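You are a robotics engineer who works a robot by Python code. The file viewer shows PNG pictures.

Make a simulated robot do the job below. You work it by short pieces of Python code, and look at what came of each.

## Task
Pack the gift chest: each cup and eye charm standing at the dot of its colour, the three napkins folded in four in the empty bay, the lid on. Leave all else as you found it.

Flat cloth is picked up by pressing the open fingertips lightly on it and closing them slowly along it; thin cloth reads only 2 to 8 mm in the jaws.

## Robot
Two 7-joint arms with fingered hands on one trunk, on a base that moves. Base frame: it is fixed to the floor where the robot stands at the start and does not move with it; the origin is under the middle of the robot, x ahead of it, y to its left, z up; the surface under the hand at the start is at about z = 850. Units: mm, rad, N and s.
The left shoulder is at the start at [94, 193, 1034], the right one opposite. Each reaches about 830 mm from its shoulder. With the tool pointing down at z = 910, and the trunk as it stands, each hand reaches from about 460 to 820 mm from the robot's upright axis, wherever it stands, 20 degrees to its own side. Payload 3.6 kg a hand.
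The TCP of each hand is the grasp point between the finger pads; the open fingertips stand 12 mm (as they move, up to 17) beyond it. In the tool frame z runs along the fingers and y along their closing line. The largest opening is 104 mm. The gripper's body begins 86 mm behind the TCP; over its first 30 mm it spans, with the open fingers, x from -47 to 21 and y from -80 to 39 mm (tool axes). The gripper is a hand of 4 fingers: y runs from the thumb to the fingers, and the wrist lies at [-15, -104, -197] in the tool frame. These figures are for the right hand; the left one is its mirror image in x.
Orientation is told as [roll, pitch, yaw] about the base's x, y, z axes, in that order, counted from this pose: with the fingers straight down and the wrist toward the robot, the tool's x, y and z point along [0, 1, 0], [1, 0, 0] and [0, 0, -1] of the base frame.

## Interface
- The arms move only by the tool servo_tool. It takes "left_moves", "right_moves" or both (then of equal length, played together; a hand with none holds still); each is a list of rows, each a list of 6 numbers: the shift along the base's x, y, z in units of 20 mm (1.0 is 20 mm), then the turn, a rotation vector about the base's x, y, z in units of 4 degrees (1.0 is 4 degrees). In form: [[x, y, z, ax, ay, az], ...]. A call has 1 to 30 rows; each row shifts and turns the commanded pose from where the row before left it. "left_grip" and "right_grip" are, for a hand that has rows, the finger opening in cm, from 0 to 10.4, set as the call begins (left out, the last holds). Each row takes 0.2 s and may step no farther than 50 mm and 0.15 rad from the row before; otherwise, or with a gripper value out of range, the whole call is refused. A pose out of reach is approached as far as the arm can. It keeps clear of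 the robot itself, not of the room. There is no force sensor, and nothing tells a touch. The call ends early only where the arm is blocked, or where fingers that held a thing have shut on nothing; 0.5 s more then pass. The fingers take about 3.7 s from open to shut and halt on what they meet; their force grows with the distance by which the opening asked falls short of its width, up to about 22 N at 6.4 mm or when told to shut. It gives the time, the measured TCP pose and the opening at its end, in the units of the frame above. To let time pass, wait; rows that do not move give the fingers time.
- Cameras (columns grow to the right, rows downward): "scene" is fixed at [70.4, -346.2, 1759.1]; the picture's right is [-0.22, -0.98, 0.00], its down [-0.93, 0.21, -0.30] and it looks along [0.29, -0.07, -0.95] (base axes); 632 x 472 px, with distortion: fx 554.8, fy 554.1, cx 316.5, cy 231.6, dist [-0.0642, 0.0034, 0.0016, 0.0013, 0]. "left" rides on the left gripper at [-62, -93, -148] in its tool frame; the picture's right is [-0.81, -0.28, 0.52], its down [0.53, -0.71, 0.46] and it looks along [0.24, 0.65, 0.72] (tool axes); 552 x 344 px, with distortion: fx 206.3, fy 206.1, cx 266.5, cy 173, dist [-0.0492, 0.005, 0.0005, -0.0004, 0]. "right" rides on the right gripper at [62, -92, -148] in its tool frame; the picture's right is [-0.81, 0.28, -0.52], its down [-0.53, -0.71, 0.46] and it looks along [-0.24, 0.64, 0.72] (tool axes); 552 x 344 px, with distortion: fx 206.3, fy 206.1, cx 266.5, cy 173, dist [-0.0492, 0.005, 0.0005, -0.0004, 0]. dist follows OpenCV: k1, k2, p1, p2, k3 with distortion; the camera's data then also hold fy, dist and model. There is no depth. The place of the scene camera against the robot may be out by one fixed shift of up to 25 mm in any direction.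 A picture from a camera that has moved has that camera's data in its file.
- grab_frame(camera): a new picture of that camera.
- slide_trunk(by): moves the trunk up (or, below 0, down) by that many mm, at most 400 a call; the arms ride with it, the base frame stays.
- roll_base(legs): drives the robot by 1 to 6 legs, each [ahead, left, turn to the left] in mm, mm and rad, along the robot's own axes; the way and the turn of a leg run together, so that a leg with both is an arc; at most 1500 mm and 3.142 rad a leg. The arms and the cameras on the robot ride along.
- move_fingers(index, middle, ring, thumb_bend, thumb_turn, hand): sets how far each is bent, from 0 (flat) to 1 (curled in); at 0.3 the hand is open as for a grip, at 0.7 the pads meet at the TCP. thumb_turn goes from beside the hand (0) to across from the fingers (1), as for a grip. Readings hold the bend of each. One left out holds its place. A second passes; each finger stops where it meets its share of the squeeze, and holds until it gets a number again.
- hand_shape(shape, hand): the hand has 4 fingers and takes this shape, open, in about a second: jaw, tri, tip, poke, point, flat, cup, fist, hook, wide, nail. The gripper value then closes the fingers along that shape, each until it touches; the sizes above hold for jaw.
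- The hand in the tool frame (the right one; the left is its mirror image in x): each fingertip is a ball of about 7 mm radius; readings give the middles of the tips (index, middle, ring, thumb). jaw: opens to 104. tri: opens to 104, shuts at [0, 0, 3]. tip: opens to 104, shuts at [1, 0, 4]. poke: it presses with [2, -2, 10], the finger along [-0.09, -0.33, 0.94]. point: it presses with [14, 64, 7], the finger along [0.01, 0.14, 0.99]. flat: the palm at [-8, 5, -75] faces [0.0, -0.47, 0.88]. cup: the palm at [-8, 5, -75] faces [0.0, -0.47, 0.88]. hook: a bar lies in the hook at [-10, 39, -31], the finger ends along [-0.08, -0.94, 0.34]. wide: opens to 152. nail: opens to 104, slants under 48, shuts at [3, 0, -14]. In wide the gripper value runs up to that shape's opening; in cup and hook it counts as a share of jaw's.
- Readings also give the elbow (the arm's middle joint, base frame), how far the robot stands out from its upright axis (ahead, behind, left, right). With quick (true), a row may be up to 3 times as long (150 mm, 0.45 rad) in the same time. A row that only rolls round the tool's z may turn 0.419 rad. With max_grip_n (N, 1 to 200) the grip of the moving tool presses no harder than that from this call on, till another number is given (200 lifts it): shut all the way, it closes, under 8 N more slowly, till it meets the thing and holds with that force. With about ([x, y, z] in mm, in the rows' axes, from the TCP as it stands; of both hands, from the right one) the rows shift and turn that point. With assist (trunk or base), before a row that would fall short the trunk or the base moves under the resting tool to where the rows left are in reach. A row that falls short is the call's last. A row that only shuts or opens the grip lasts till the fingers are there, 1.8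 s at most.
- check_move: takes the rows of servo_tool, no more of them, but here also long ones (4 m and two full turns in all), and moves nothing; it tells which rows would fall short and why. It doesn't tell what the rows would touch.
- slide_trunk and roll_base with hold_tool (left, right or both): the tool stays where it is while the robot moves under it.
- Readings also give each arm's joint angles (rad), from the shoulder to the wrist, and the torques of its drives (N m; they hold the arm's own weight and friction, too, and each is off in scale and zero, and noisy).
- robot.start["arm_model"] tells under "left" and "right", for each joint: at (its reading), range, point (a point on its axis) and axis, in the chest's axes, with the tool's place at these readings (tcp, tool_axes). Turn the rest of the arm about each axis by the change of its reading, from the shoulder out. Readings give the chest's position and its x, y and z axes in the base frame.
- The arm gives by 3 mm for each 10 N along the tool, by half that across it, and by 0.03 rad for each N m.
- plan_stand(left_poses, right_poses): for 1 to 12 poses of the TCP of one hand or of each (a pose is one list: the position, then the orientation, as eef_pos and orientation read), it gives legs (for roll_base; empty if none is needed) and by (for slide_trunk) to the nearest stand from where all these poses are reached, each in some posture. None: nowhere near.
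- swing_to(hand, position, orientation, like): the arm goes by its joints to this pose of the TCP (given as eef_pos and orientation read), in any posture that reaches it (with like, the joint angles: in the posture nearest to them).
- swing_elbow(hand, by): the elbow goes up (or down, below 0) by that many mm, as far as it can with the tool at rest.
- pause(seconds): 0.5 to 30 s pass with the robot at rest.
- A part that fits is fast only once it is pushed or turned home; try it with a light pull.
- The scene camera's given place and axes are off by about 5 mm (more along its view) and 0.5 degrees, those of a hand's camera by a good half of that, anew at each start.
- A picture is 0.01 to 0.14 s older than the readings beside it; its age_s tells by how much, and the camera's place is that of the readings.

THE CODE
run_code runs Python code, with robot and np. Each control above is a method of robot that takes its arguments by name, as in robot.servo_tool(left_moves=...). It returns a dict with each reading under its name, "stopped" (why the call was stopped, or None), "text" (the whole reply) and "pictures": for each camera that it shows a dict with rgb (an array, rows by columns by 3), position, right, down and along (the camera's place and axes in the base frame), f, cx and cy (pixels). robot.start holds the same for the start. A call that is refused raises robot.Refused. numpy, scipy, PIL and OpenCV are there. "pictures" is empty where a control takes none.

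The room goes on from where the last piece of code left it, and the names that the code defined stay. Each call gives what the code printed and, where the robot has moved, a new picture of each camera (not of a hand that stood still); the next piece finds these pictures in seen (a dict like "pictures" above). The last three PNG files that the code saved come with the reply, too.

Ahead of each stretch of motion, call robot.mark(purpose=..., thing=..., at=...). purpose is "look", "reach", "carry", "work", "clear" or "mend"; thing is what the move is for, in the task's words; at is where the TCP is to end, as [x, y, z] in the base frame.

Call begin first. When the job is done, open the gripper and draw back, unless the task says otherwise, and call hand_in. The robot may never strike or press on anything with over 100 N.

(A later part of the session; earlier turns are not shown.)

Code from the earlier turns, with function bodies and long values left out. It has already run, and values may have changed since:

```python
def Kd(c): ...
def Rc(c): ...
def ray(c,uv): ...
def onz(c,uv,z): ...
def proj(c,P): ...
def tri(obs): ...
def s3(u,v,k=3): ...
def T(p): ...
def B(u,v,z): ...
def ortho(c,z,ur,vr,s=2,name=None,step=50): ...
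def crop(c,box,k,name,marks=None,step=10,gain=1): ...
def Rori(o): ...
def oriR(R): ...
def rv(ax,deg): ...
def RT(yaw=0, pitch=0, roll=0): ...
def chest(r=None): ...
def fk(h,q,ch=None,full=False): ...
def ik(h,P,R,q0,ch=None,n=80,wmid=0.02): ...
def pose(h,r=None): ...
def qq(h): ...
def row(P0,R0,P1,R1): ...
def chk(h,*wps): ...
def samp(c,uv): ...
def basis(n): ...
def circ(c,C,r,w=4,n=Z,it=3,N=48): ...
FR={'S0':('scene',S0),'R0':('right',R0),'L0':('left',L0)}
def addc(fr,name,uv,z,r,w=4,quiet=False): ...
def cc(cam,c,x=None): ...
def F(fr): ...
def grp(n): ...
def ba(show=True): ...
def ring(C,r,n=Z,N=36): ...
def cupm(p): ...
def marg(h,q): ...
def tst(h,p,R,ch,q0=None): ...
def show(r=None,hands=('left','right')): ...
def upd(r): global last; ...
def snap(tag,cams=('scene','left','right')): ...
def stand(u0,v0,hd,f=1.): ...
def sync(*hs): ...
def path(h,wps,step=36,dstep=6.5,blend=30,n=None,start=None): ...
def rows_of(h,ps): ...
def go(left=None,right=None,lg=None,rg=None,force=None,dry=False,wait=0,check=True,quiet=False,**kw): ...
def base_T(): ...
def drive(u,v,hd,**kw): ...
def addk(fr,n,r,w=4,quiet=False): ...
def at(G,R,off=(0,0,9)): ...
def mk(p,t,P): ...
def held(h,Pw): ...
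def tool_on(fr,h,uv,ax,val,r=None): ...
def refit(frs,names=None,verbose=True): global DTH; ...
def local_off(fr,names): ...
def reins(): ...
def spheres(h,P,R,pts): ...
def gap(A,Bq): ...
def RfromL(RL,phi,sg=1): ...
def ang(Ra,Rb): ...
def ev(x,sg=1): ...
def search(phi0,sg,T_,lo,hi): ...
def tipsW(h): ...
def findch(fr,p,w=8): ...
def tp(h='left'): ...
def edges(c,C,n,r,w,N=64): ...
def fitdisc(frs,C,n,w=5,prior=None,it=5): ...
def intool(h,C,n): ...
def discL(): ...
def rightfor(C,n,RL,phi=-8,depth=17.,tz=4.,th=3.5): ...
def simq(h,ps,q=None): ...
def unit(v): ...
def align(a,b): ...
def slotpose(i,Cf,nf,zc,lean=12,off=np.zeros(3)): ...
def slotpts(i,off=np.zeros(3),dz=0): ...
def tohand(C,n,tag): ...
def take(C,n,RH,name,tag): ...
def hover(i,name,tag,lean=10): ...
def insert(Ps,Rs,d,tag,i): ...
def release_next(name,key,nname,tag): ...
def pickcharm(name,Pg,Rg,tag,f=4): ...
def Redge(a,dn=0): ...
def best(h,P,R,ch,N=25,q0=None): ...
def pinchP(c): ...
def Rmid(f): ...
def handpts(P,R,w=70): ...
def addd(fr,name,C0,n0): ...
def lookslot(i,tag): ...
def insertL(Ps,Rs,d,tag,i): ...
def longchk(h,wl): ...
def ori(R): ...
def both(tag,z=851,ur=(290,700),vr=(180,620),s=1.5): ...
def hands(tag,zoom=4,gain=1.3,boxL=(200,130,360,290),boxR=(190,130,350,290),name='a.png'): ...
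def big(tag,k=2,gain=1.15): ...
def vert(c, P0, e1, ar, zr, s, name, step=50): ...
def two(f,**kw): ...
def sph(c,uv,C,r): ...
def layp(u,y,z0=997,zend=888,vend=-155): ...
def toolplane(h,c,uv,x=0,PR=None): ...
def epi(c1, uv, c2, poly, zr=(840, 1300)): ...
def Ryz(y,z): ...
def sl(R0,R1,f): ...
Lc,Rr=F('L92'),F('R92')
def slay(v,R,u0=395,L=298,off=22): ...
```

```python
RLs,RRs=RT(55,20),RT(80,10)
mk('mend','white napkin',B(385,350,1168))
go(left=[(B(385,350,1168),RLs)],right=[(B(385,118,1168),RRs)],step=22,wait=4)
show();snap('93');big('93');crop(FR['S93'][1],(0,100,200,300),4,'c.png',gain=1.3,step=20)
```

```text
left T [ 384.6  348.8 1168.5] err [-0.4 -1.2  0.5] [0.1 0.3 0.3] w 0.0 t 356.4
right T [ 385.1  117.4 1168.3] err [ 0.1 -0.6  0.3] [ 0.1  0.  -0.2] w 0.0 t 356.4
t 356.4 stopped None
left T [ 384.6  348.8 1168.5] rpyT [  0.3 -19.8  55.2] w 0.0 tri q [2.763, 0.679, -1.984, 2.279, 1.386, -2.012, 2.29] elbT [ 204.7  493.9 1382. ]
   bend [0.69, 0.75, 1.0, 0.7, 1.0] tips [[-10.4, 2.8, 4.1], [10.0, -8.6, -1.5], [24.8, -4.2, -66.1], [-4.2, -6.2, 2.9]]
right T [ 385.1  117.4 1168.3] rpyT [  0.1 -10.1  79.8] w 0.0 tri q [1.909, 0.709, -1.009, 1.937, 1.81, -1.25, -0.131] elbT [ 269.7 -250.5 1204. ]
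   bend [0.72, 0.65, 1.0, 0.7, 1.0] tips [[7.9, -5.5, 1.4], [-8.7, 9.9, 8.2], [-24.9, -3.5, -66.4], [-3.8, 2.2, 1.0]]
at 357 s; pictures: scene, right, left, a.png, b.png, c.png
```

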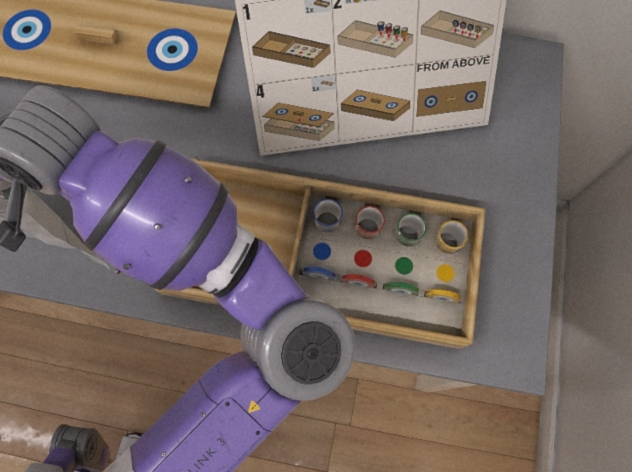

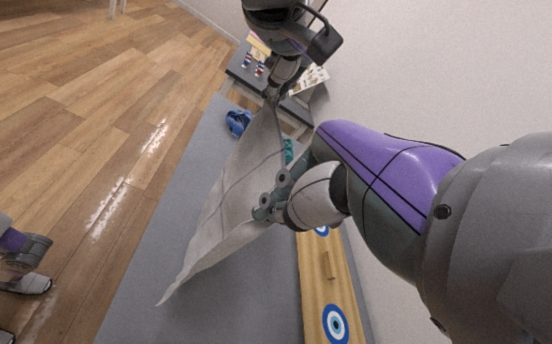

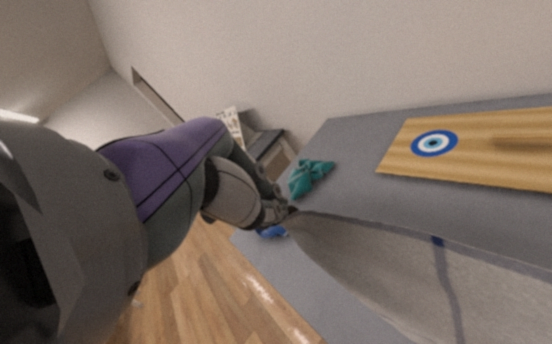

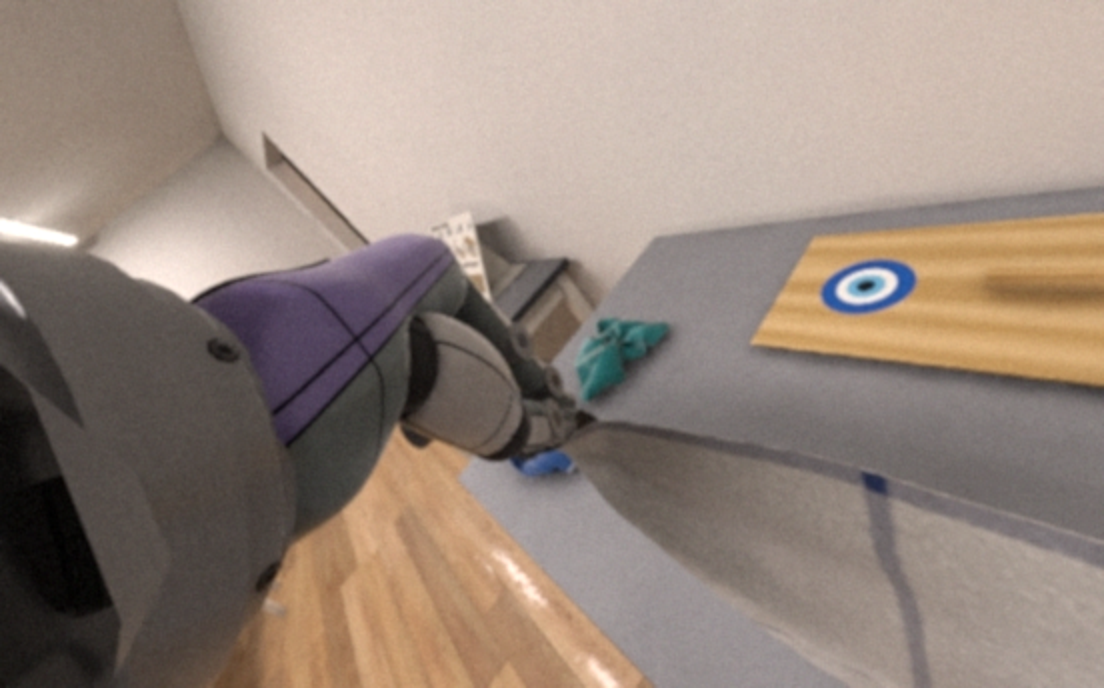

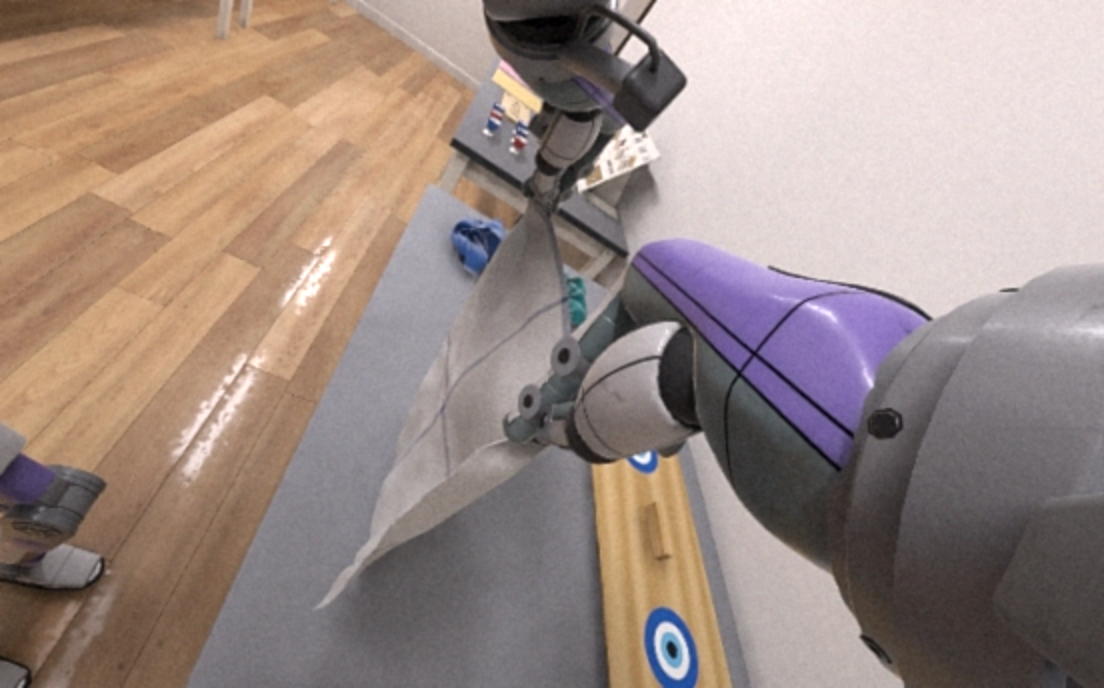

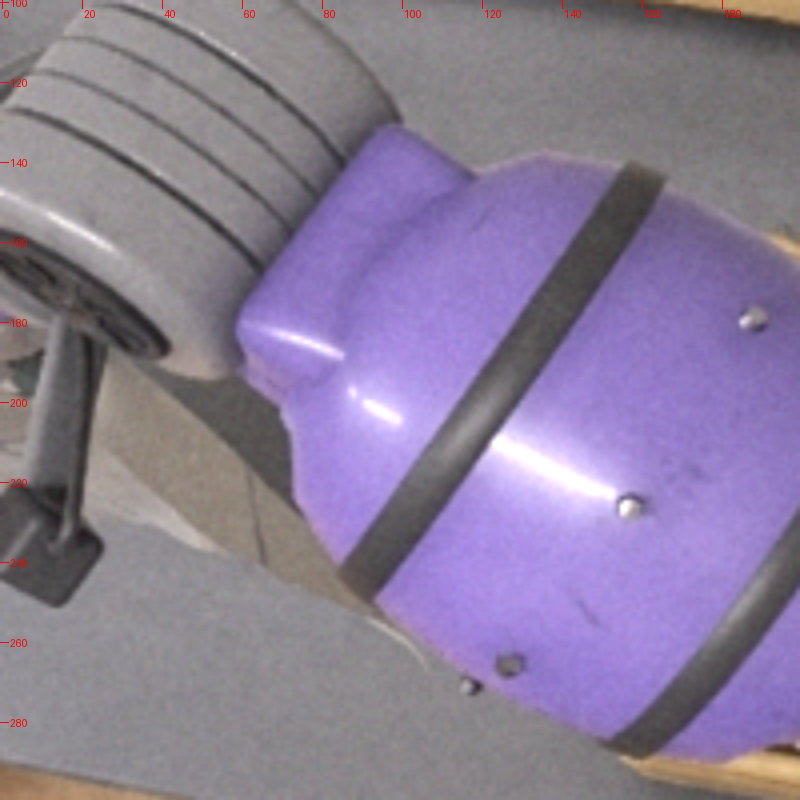

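```python
mk('work','white napkin',B(547,350,1002))
wl=slay(350,RLs);wr=slay(116,RRs)
go(left=wl[1:3],right=wr[1:3],blend=15)
snap('94');both('94',z=853,ur=(320,640),vr=(20,440),s=2.2);crop(FR['S94'][1],(0,100,200,300),4,'c.png',gain=1.3,step=20)
```

```text
left T [ 547.   349.8 1002.2] err [-0.  -0.2  0.2] [ 0.1 -0.1  0.3] w 0.0 t 360.4
right T [ 546.6  115.7 1002.1] err [-0.4 -0.3  0.1] [ 0.2 -0.  -0.2] w 0.0 t 360.4
at 360 s; pictures: scene, right, left, a.png, b.png, c.png
```

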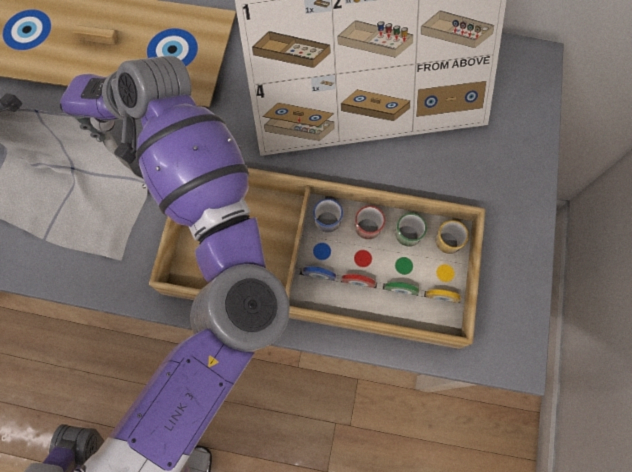

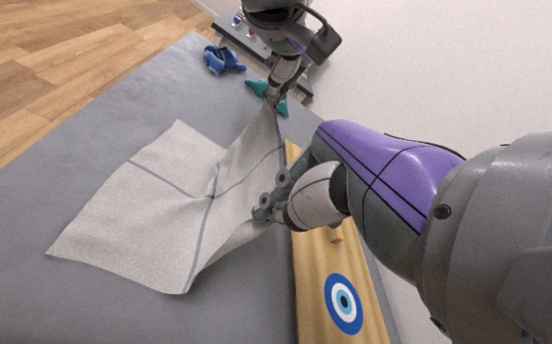

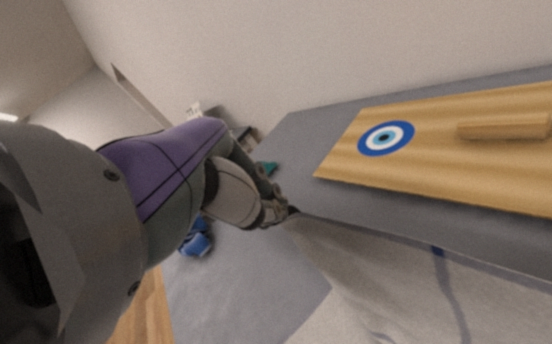

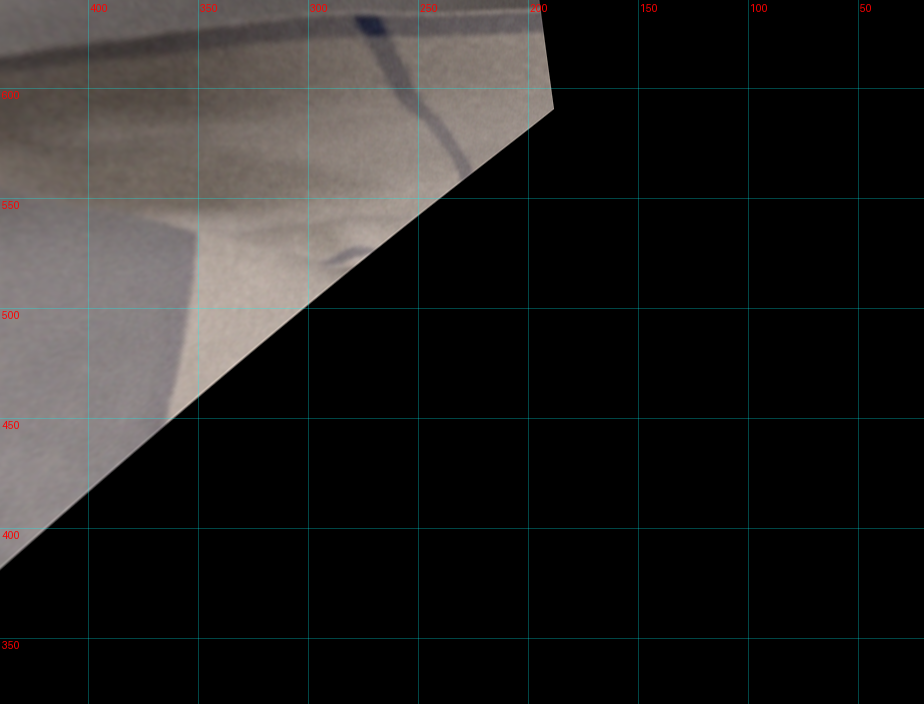

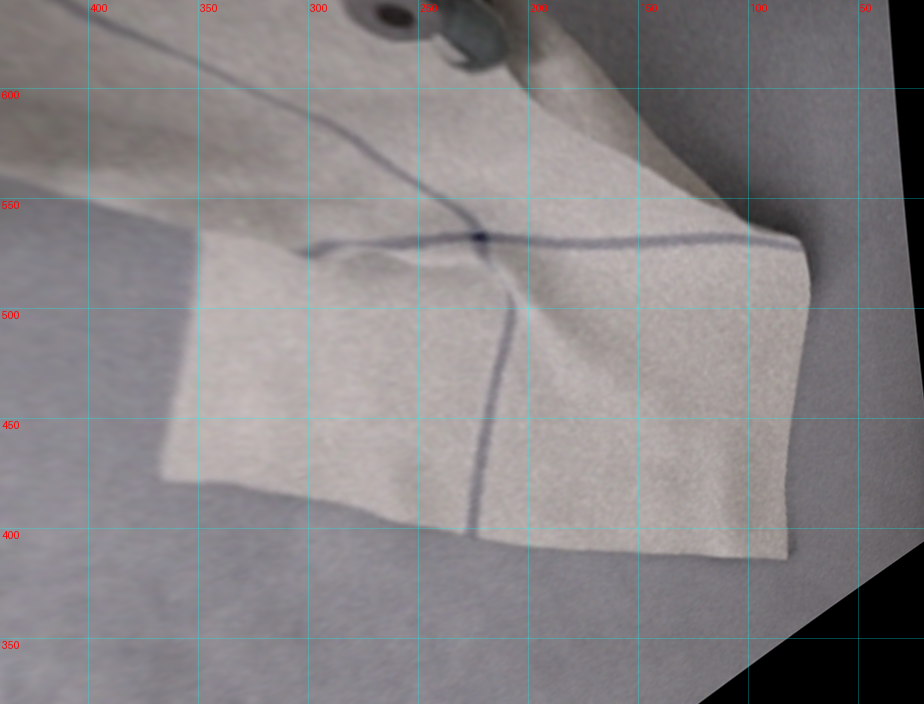

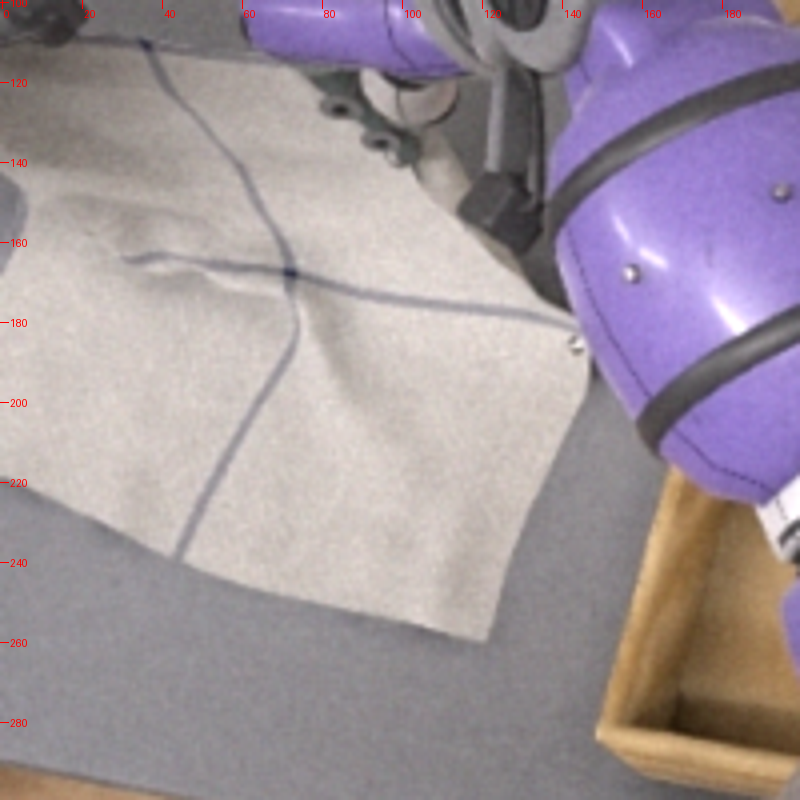

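```python
mk('work','white napkin',B(438,347,868))
def back(v,R,uf,ue):
    return [(B(uf,v,986),R,14),(B(uf-22,v,984),R,14),(B((uf+ue)/2-8,v,948),R,18),(B(ue+14,v,889),R,16),(B(ue,v,868),R,10)]
go(left=back(348,RLs,578,437),right=back(112,RRs,560,411),blend=12)
snap('95');both('95',z=856,ur=(320,640),vr=(20,440),s=2.2);crop(FR['S95'][1],(0,100,200,300),4,'c.png',gain=1.3,step=20)
```

```text
left T [437.  347.5 868.3] err [ 0.  -0.5  0.3] [0.  0.2 0.1] w 0.0 t 364.3
right T [410.6 111.4 868.3] err [-0.4 -0.6  0.3] [ 0.  -0.1  0.2] w 0.0 t 364.3
at 364 s; pictures: scene, right, left, a.png, b.png, c.png
```

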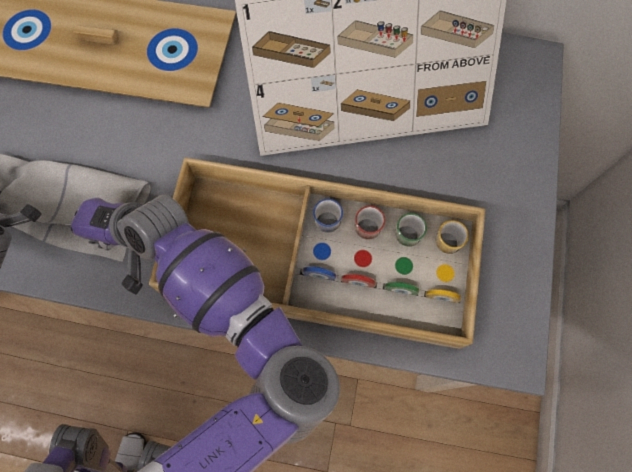

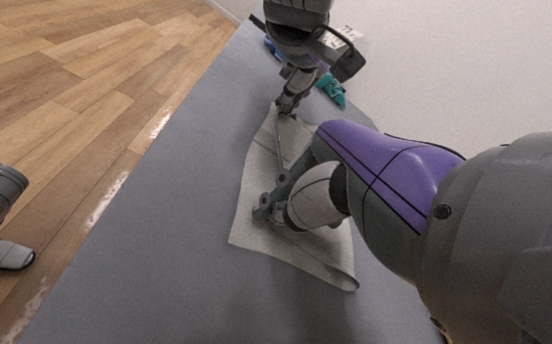

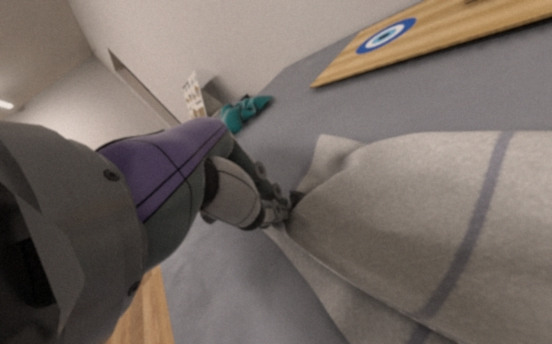

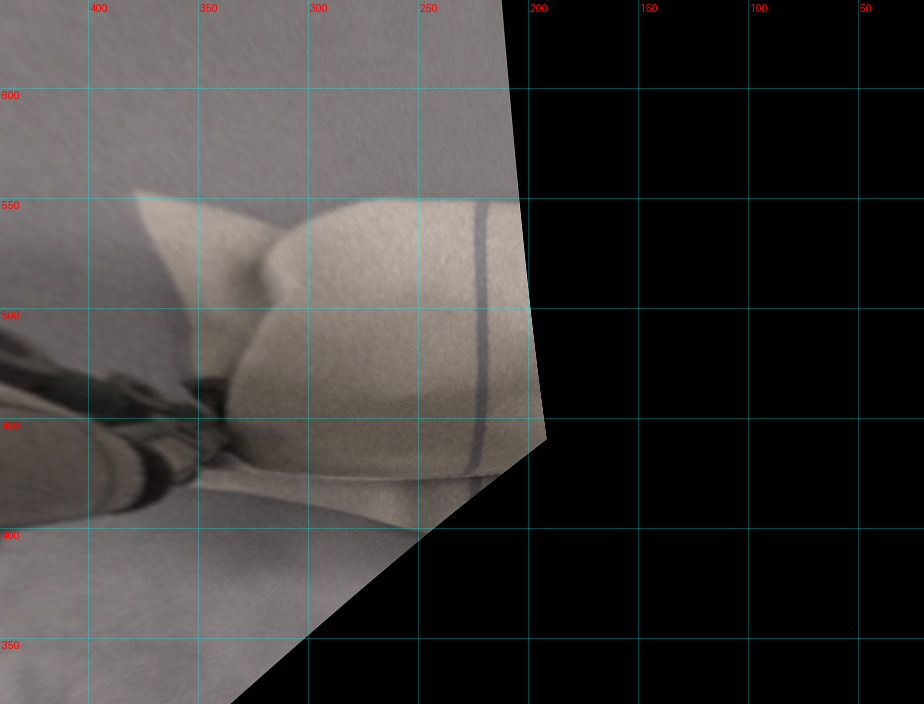

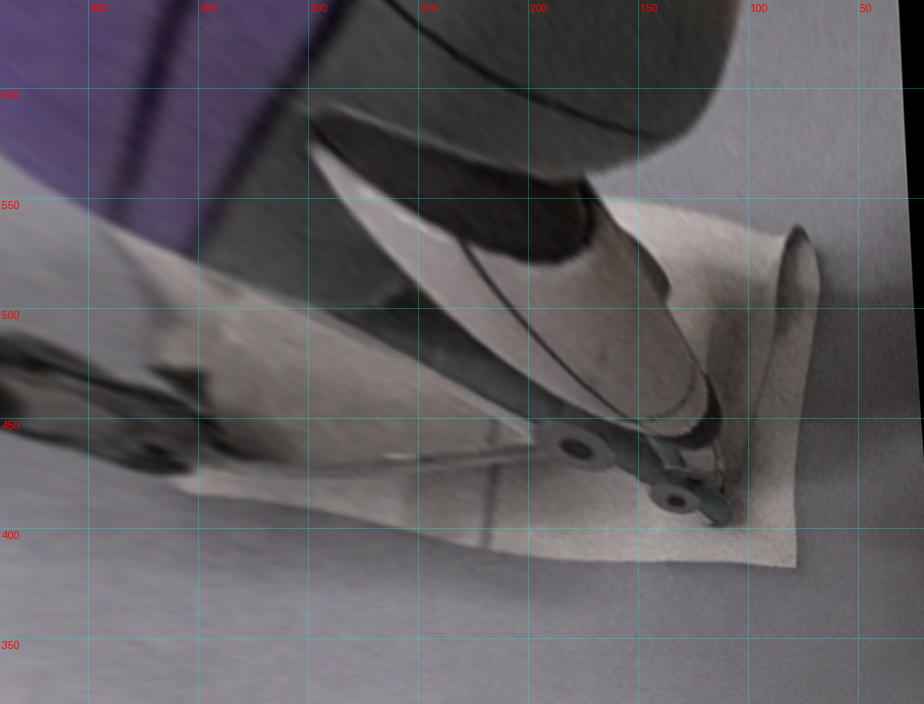

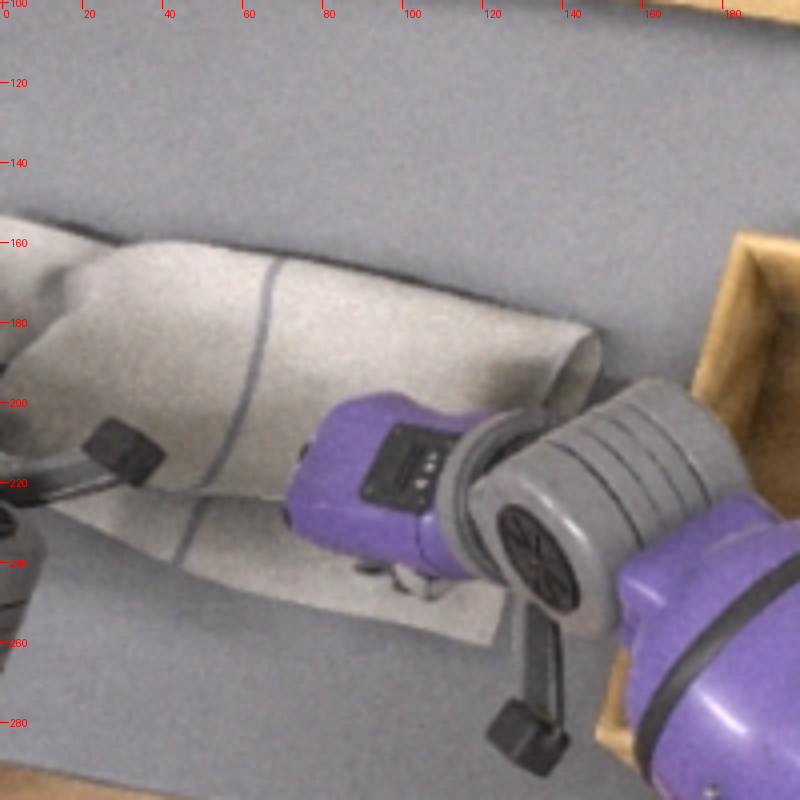

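```python
go(left=[(B(430,352,867),RLs)],right=[(B(401,108,867),RRs)],n=2)
mk('clear','white napkin',B(430,380,950))
go(left=[(B(428,358,872),RLs)],right=[(B(399,102,870),RRs)],lg=22,rg=22,n=4,wait=1)
go(left=[(B(422,366,910),RT(50,18)),(B(420,370,960),RT(-25,0))],right=[(B(396,96,910),RRs),(B(490,100,965),RT(55,0))],lg=50,rg=50)
snap('96');both('96',z=856,ur=(320,640),vr=(20,440),s=2.2);crop(FR['S96'][1],(0,100,200,300),4,'c.png',gain=1.3,step=20)
```

```text
left T [429.9 350.7 867.5] err [-0.1 -1.3  0.5] [-0.1  0.1  0.1] w 0.0 t 365.1
right T [401.3 108.3 867.2] err [0.3 0.3 0.2] [ 0.1 -0.2  0.3] w 0.0 t 365.1
left T [427.6 357.3 871.7] err [-0.4 -0.7 -0.3] [0.1 0.3 0.2] w 23.7 t 366.2
right T [399.4 102.1 869.6] err [ 0.4  0.1 -0.4] [ 0.  -0.1  0.3] w 24.4 t 366.2
left T [420.4 370.  959.9] err [ 0.4  0.  -0.1] [ 0.2 -0.   0.1] w 49.0 t 369.7
right T [489.6 100.6 965.1] err [-0.4  0.6  0.1] [-0.  -0.2  0.3] w 49.9 t 369.7
at 370 s; pictures: scene, right, left, a.png, b.png, c.png
```

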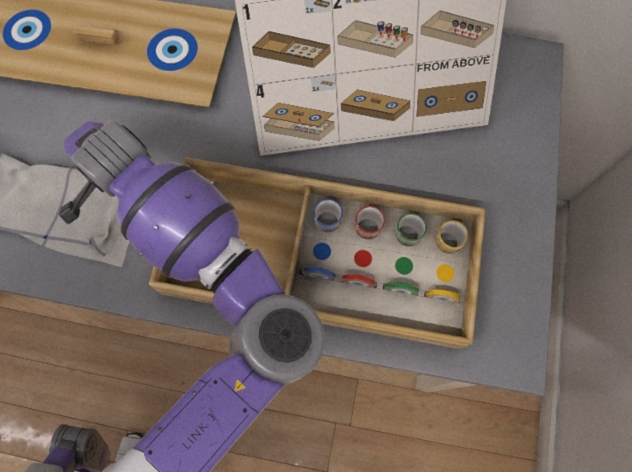

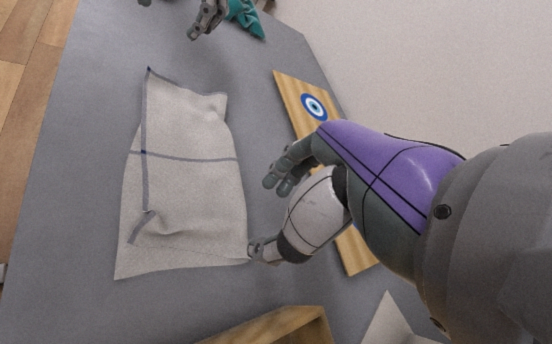

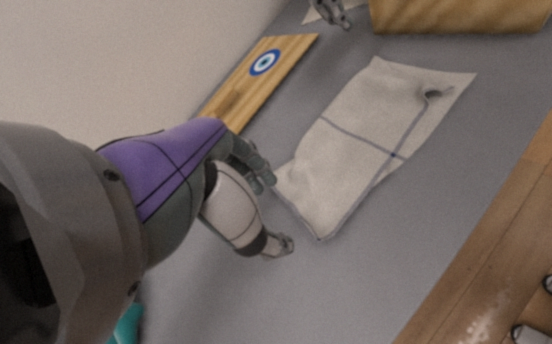

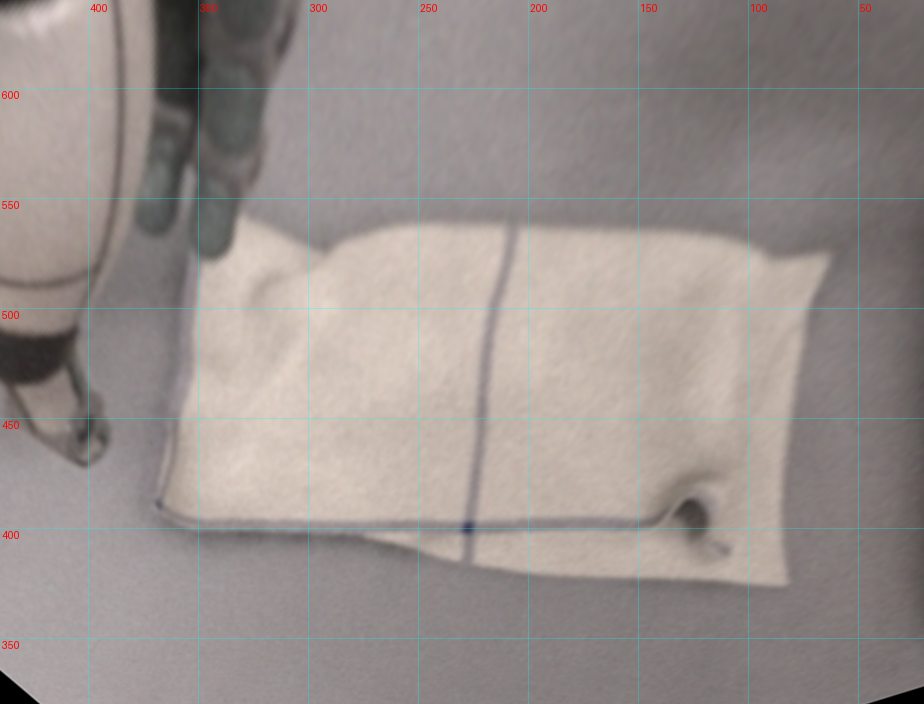

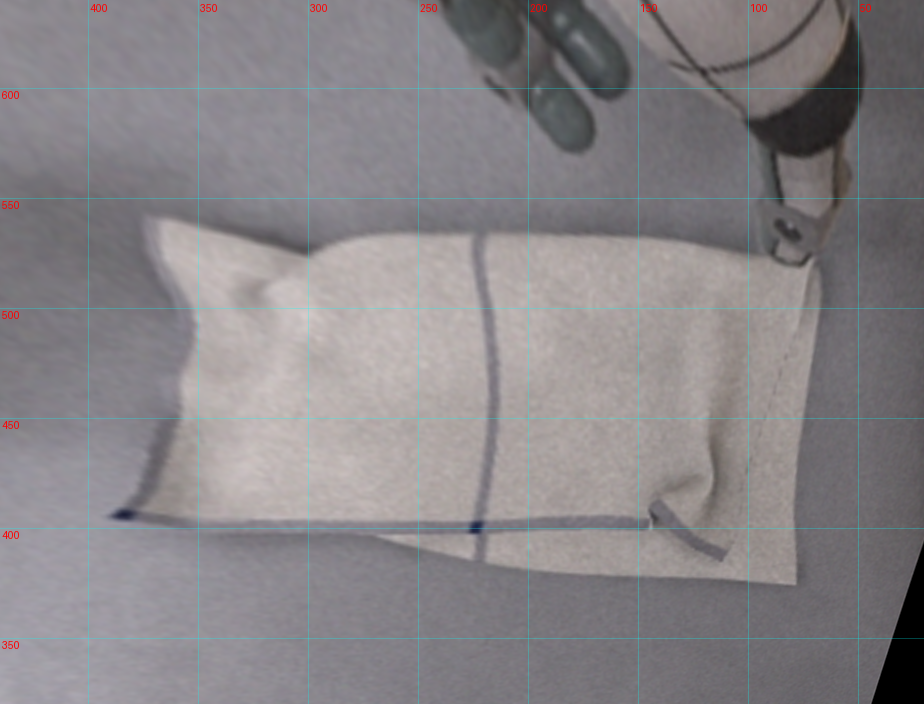

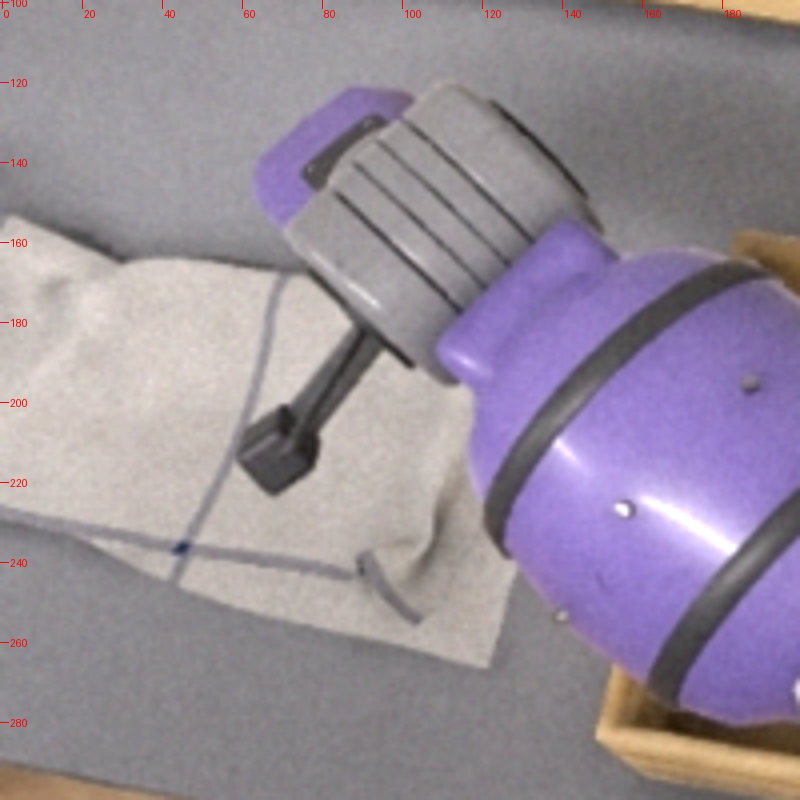

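```python
mk('reach','white napkin',B(404,222,860))
wl=[(B(408,255,925),RT(-78)),(B(404,222,892),RT(-93)),(B(404,222,860),RT(-93),14)]
wr=[(B(517,190,930),RT(78)),(B(518,218,892),RT(88)),(B(518,218,860.3),RT(88),14)]
go(left=wl,right=wr)
snap('97')
mk('work','white napkin',B(404,222,905))
go(left=[],right=[],lg=0,rg=0,force=18,wait=9)
snap('98')
go(left=[(B(405,222,905),RT(-93))],right=[(B(517,218,905),RT(88))],step=14)
show();snap('99');hands('98',name='c.png');big('99')
```

```text
left T [404.4 221.7 862.6] err [ 0.4 -0.3  2.6] [-0.1 -0.1  0.3] w 49.5 t 372.9
right T [517.6 218.5 862.5] err [-0.4  0.5  2.2] [ 0.1 -0.5  0.1] w 49.9 t 372.9
left T [405.1 221.5 863.1] err [ 1.1 -0.5  3.1] [-0.1 -0.3  0.2] w 0.0 t 377.2
right T [517.1 219.1 864.4] err [-0.9  1.1  4.1] [ 0.  -0.3  0.1] w 0.0 t 377.2
left T [405.2 222.1 905.3] err [0.2 0.1 0.3] [-0.1 -0.1  0.2] w 0.0 t 378.6
right T [516.9 217.8 905. ] err [-0.1 -0.2  0. ] [-0.1 -0.3  0.1] w 0.0 t 378.6
t 378.6 stopped None
left T [405.2 222.1 905.3] rpyT [  0.1   0.  -92.8] w 0.0 tri q [1.99, 0.822, -1.906, 1.761, 2.058, -0.787, -0.984] elbT [ 242.   528.6 1199. ]
   bend [0.7, 0.71, 1.0, 0.68, 1.0] tips [[-10.6, 0.2, 3.4], [5.9, 4.0, 3.9], [24.6, -5.3, -66.3], [-0.5, -12.4, 4.4]]
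right T [516.9 217.8 905. ] rpyT [-0.3  0.  88.1] w 0.0 tri q [1.625, 0.126, -1.225, 1.002, 1.557, -1.133, -0.824] elbT [ 309.6  -78.5 1105. ]
   bend [0.7, 0.72, 1.0, 0.68, 1.0] tips [[7.4, 2.2, 4.3], [-11.9, -1.2, 1.7], [-24.6, -3.7, -66.2], [0.3, -11.2, 2.8]]
at 379 s; pictures: scene, right, left, c.png, a.png, b.png
```

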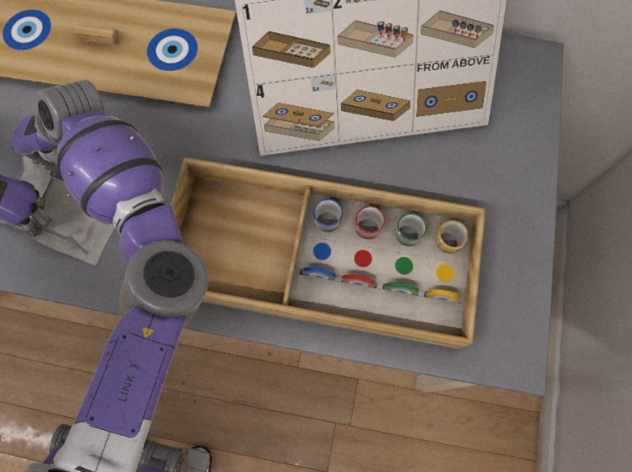

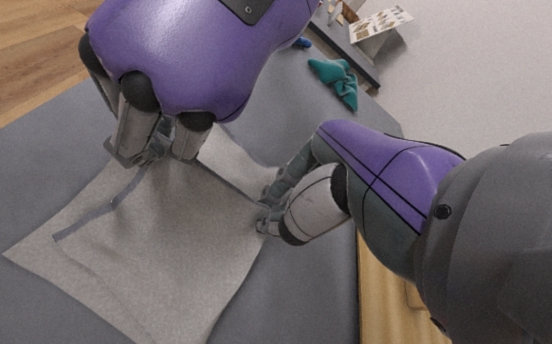

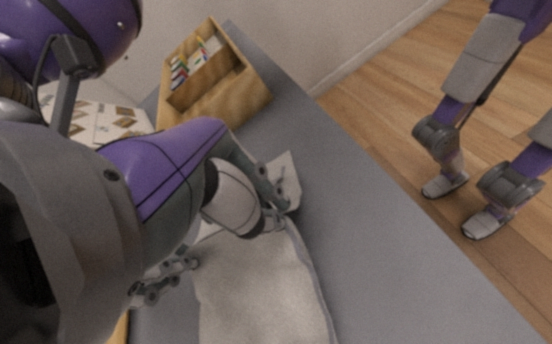

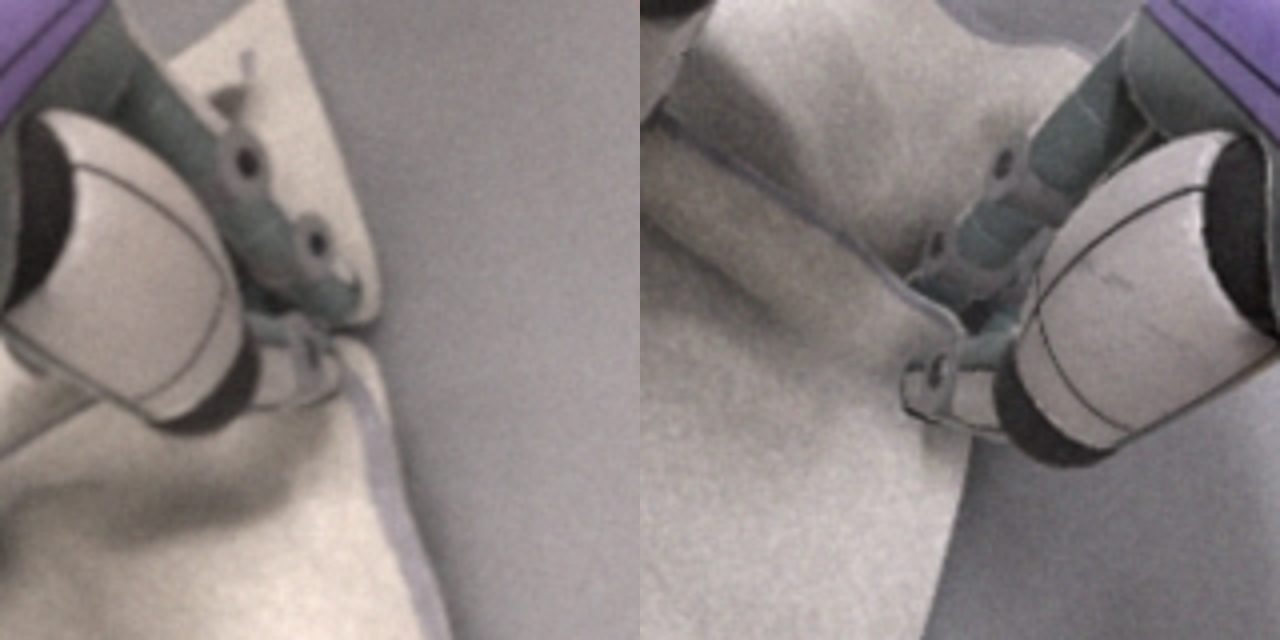

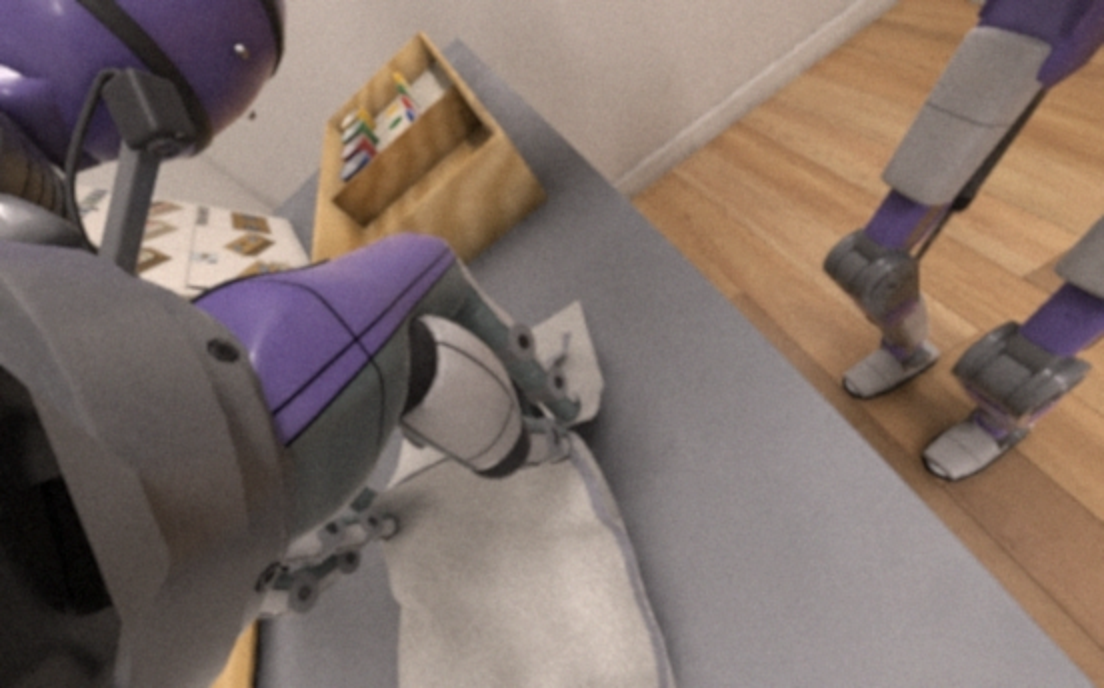

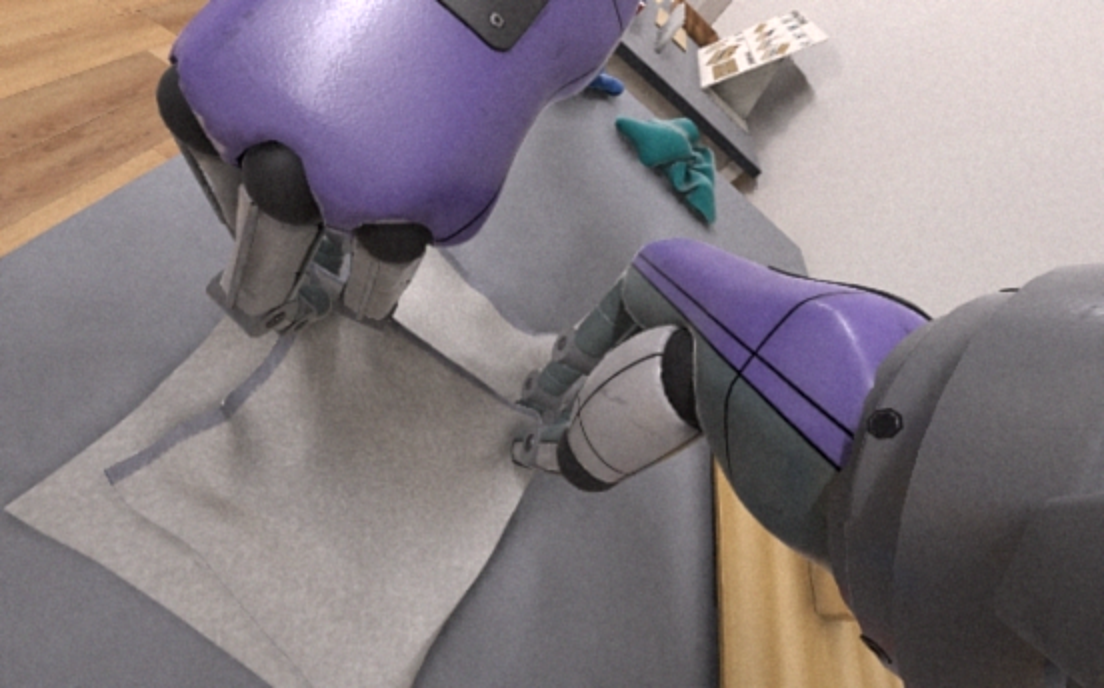

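```python
mk('carry','white napkin',B(400,-155,888))
go(left=[(B(403,220,990),RT(-92)),(B(401,190,1018),RT(-90)),(B(400,100,1008),RT(-88))],right=[(B(515,218,990),RT(88)),(B(513,189,1018),RT(88)),(B(512,100,1008),RT(88))],step=24)
snap('100');big('100');crop(FR['S100'][1],(0,100,200,300),4,'c.png',gain=1.3,step=20)
```

```text
left T [ 400.1   99.6 1007.5] err [ 0.1 -0.4 -0.5] [-0.1  0.  -0.1] w 0.0 t 381.4
right T [ 511.7  100.3 1007.7] err [-0.3  0.3 -0.3] [-0.  -0.3  0.1] w 0.0 t 381.4
at 382 s; pictures: scene, right, left, a.png, b.png, c.png
```

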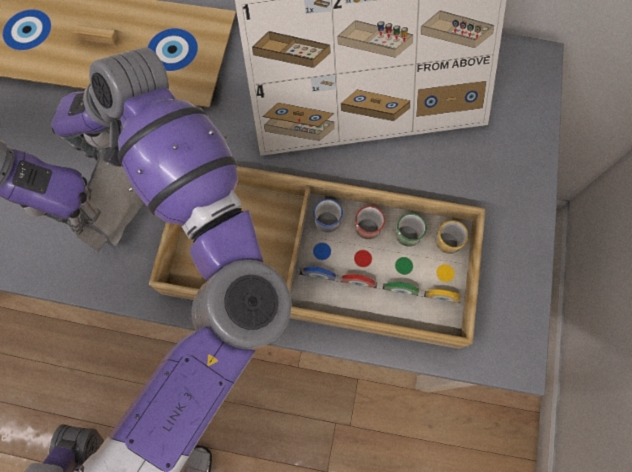

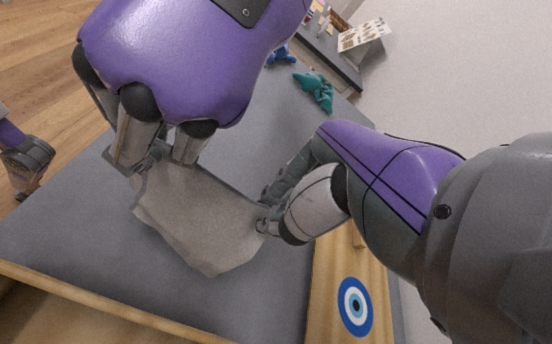

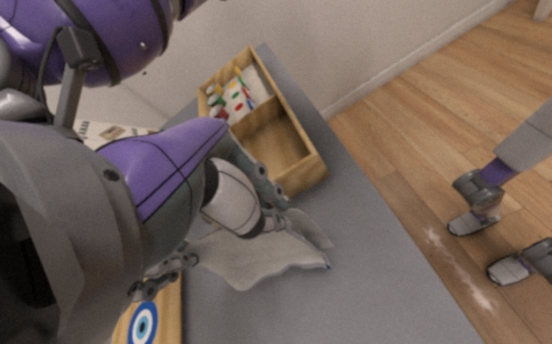

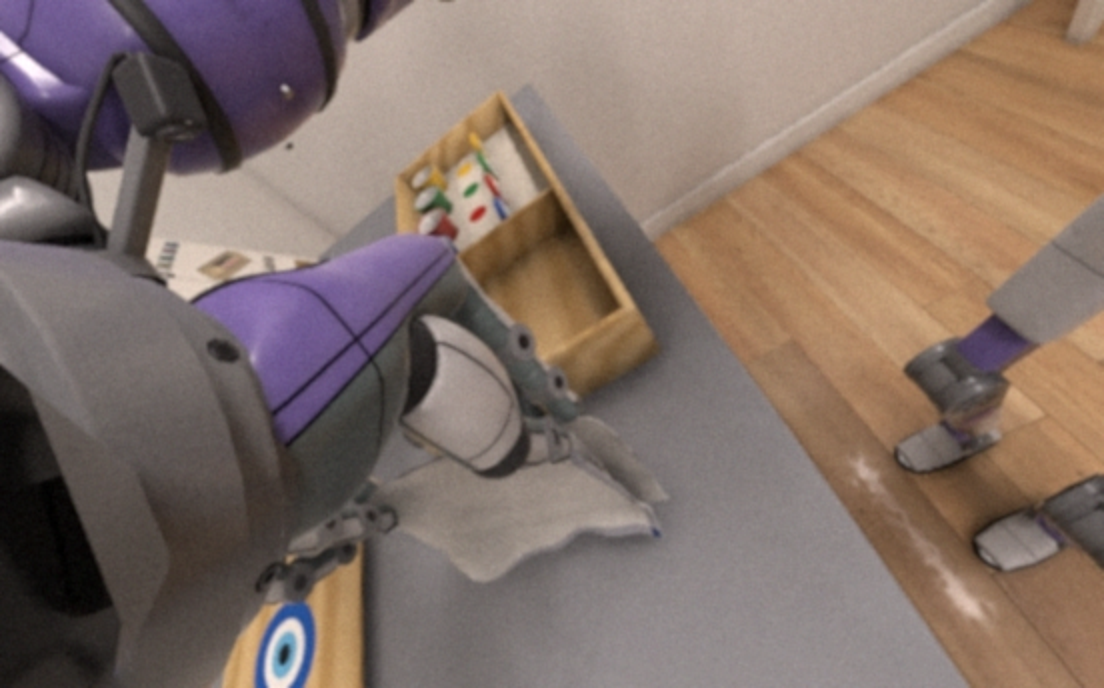

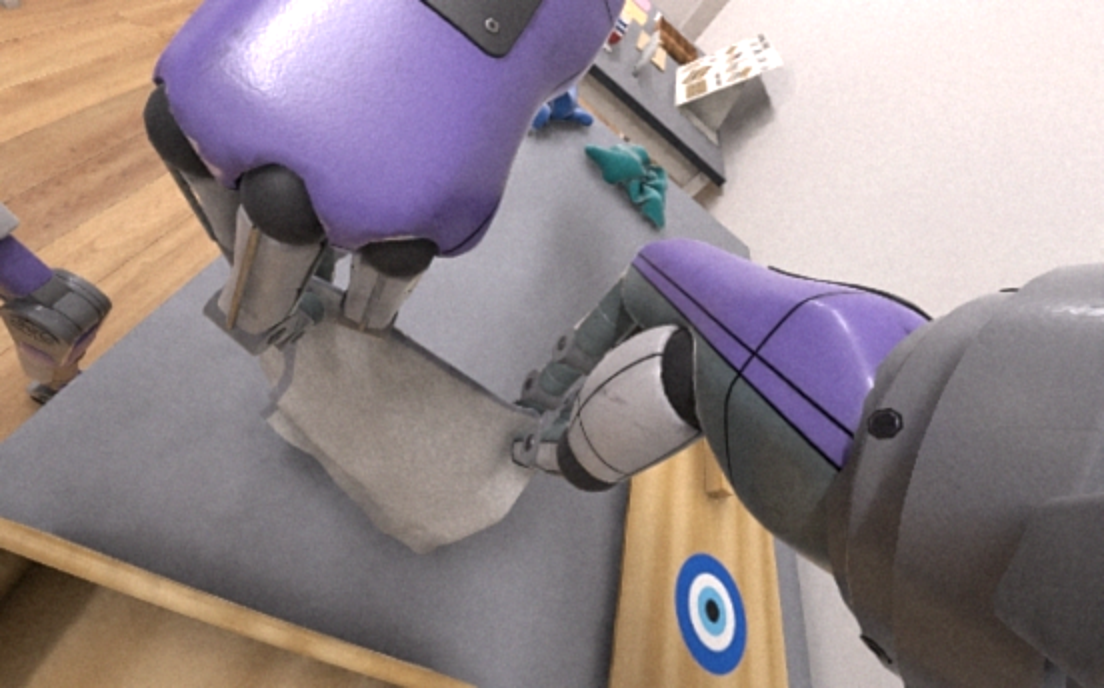

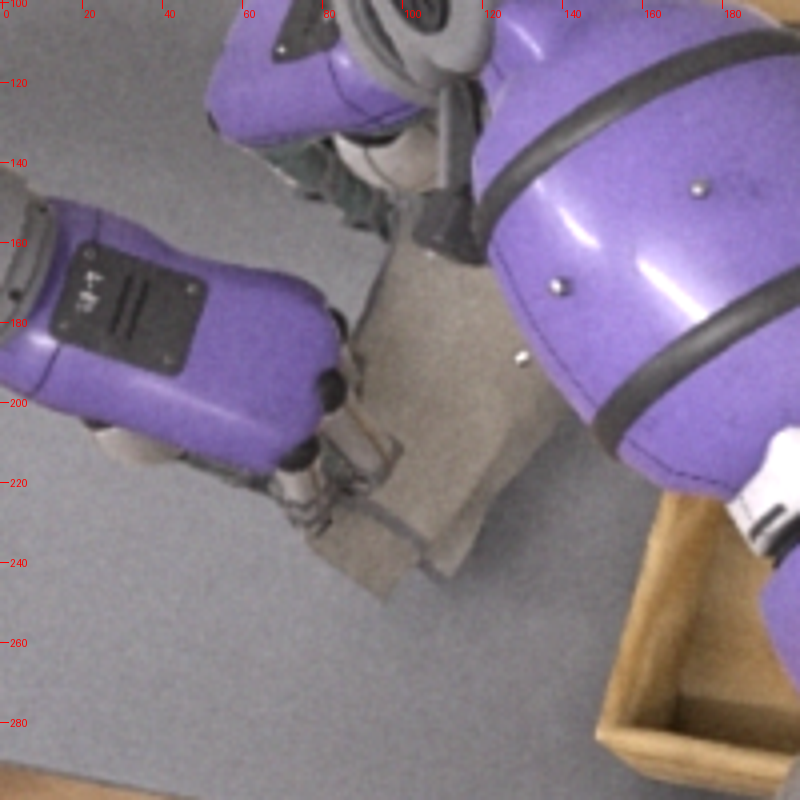

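```python
go(left=layp(400,-88)[1:],right=layp(512,88)[1:],blend=15)
snap('101');big('101');crop(FR['S101'][1],(140,140,330,320),5,'c.png',gain=1.3)
```

```text
left T [ 400.5 -155.2  887.8] err [ 0.5 -0.2 -0.2] [ 0.   0.  -0.2] w 0.0 t 386.9
right T [ 512.4 -154.2  887.6] err [ 0.4  0.8 -0.4] [-0.  -0.3  0.1] w 0.0 t 386.9
at 387 s; pictures: scene, right, left, a.png, b.png, c.png
```

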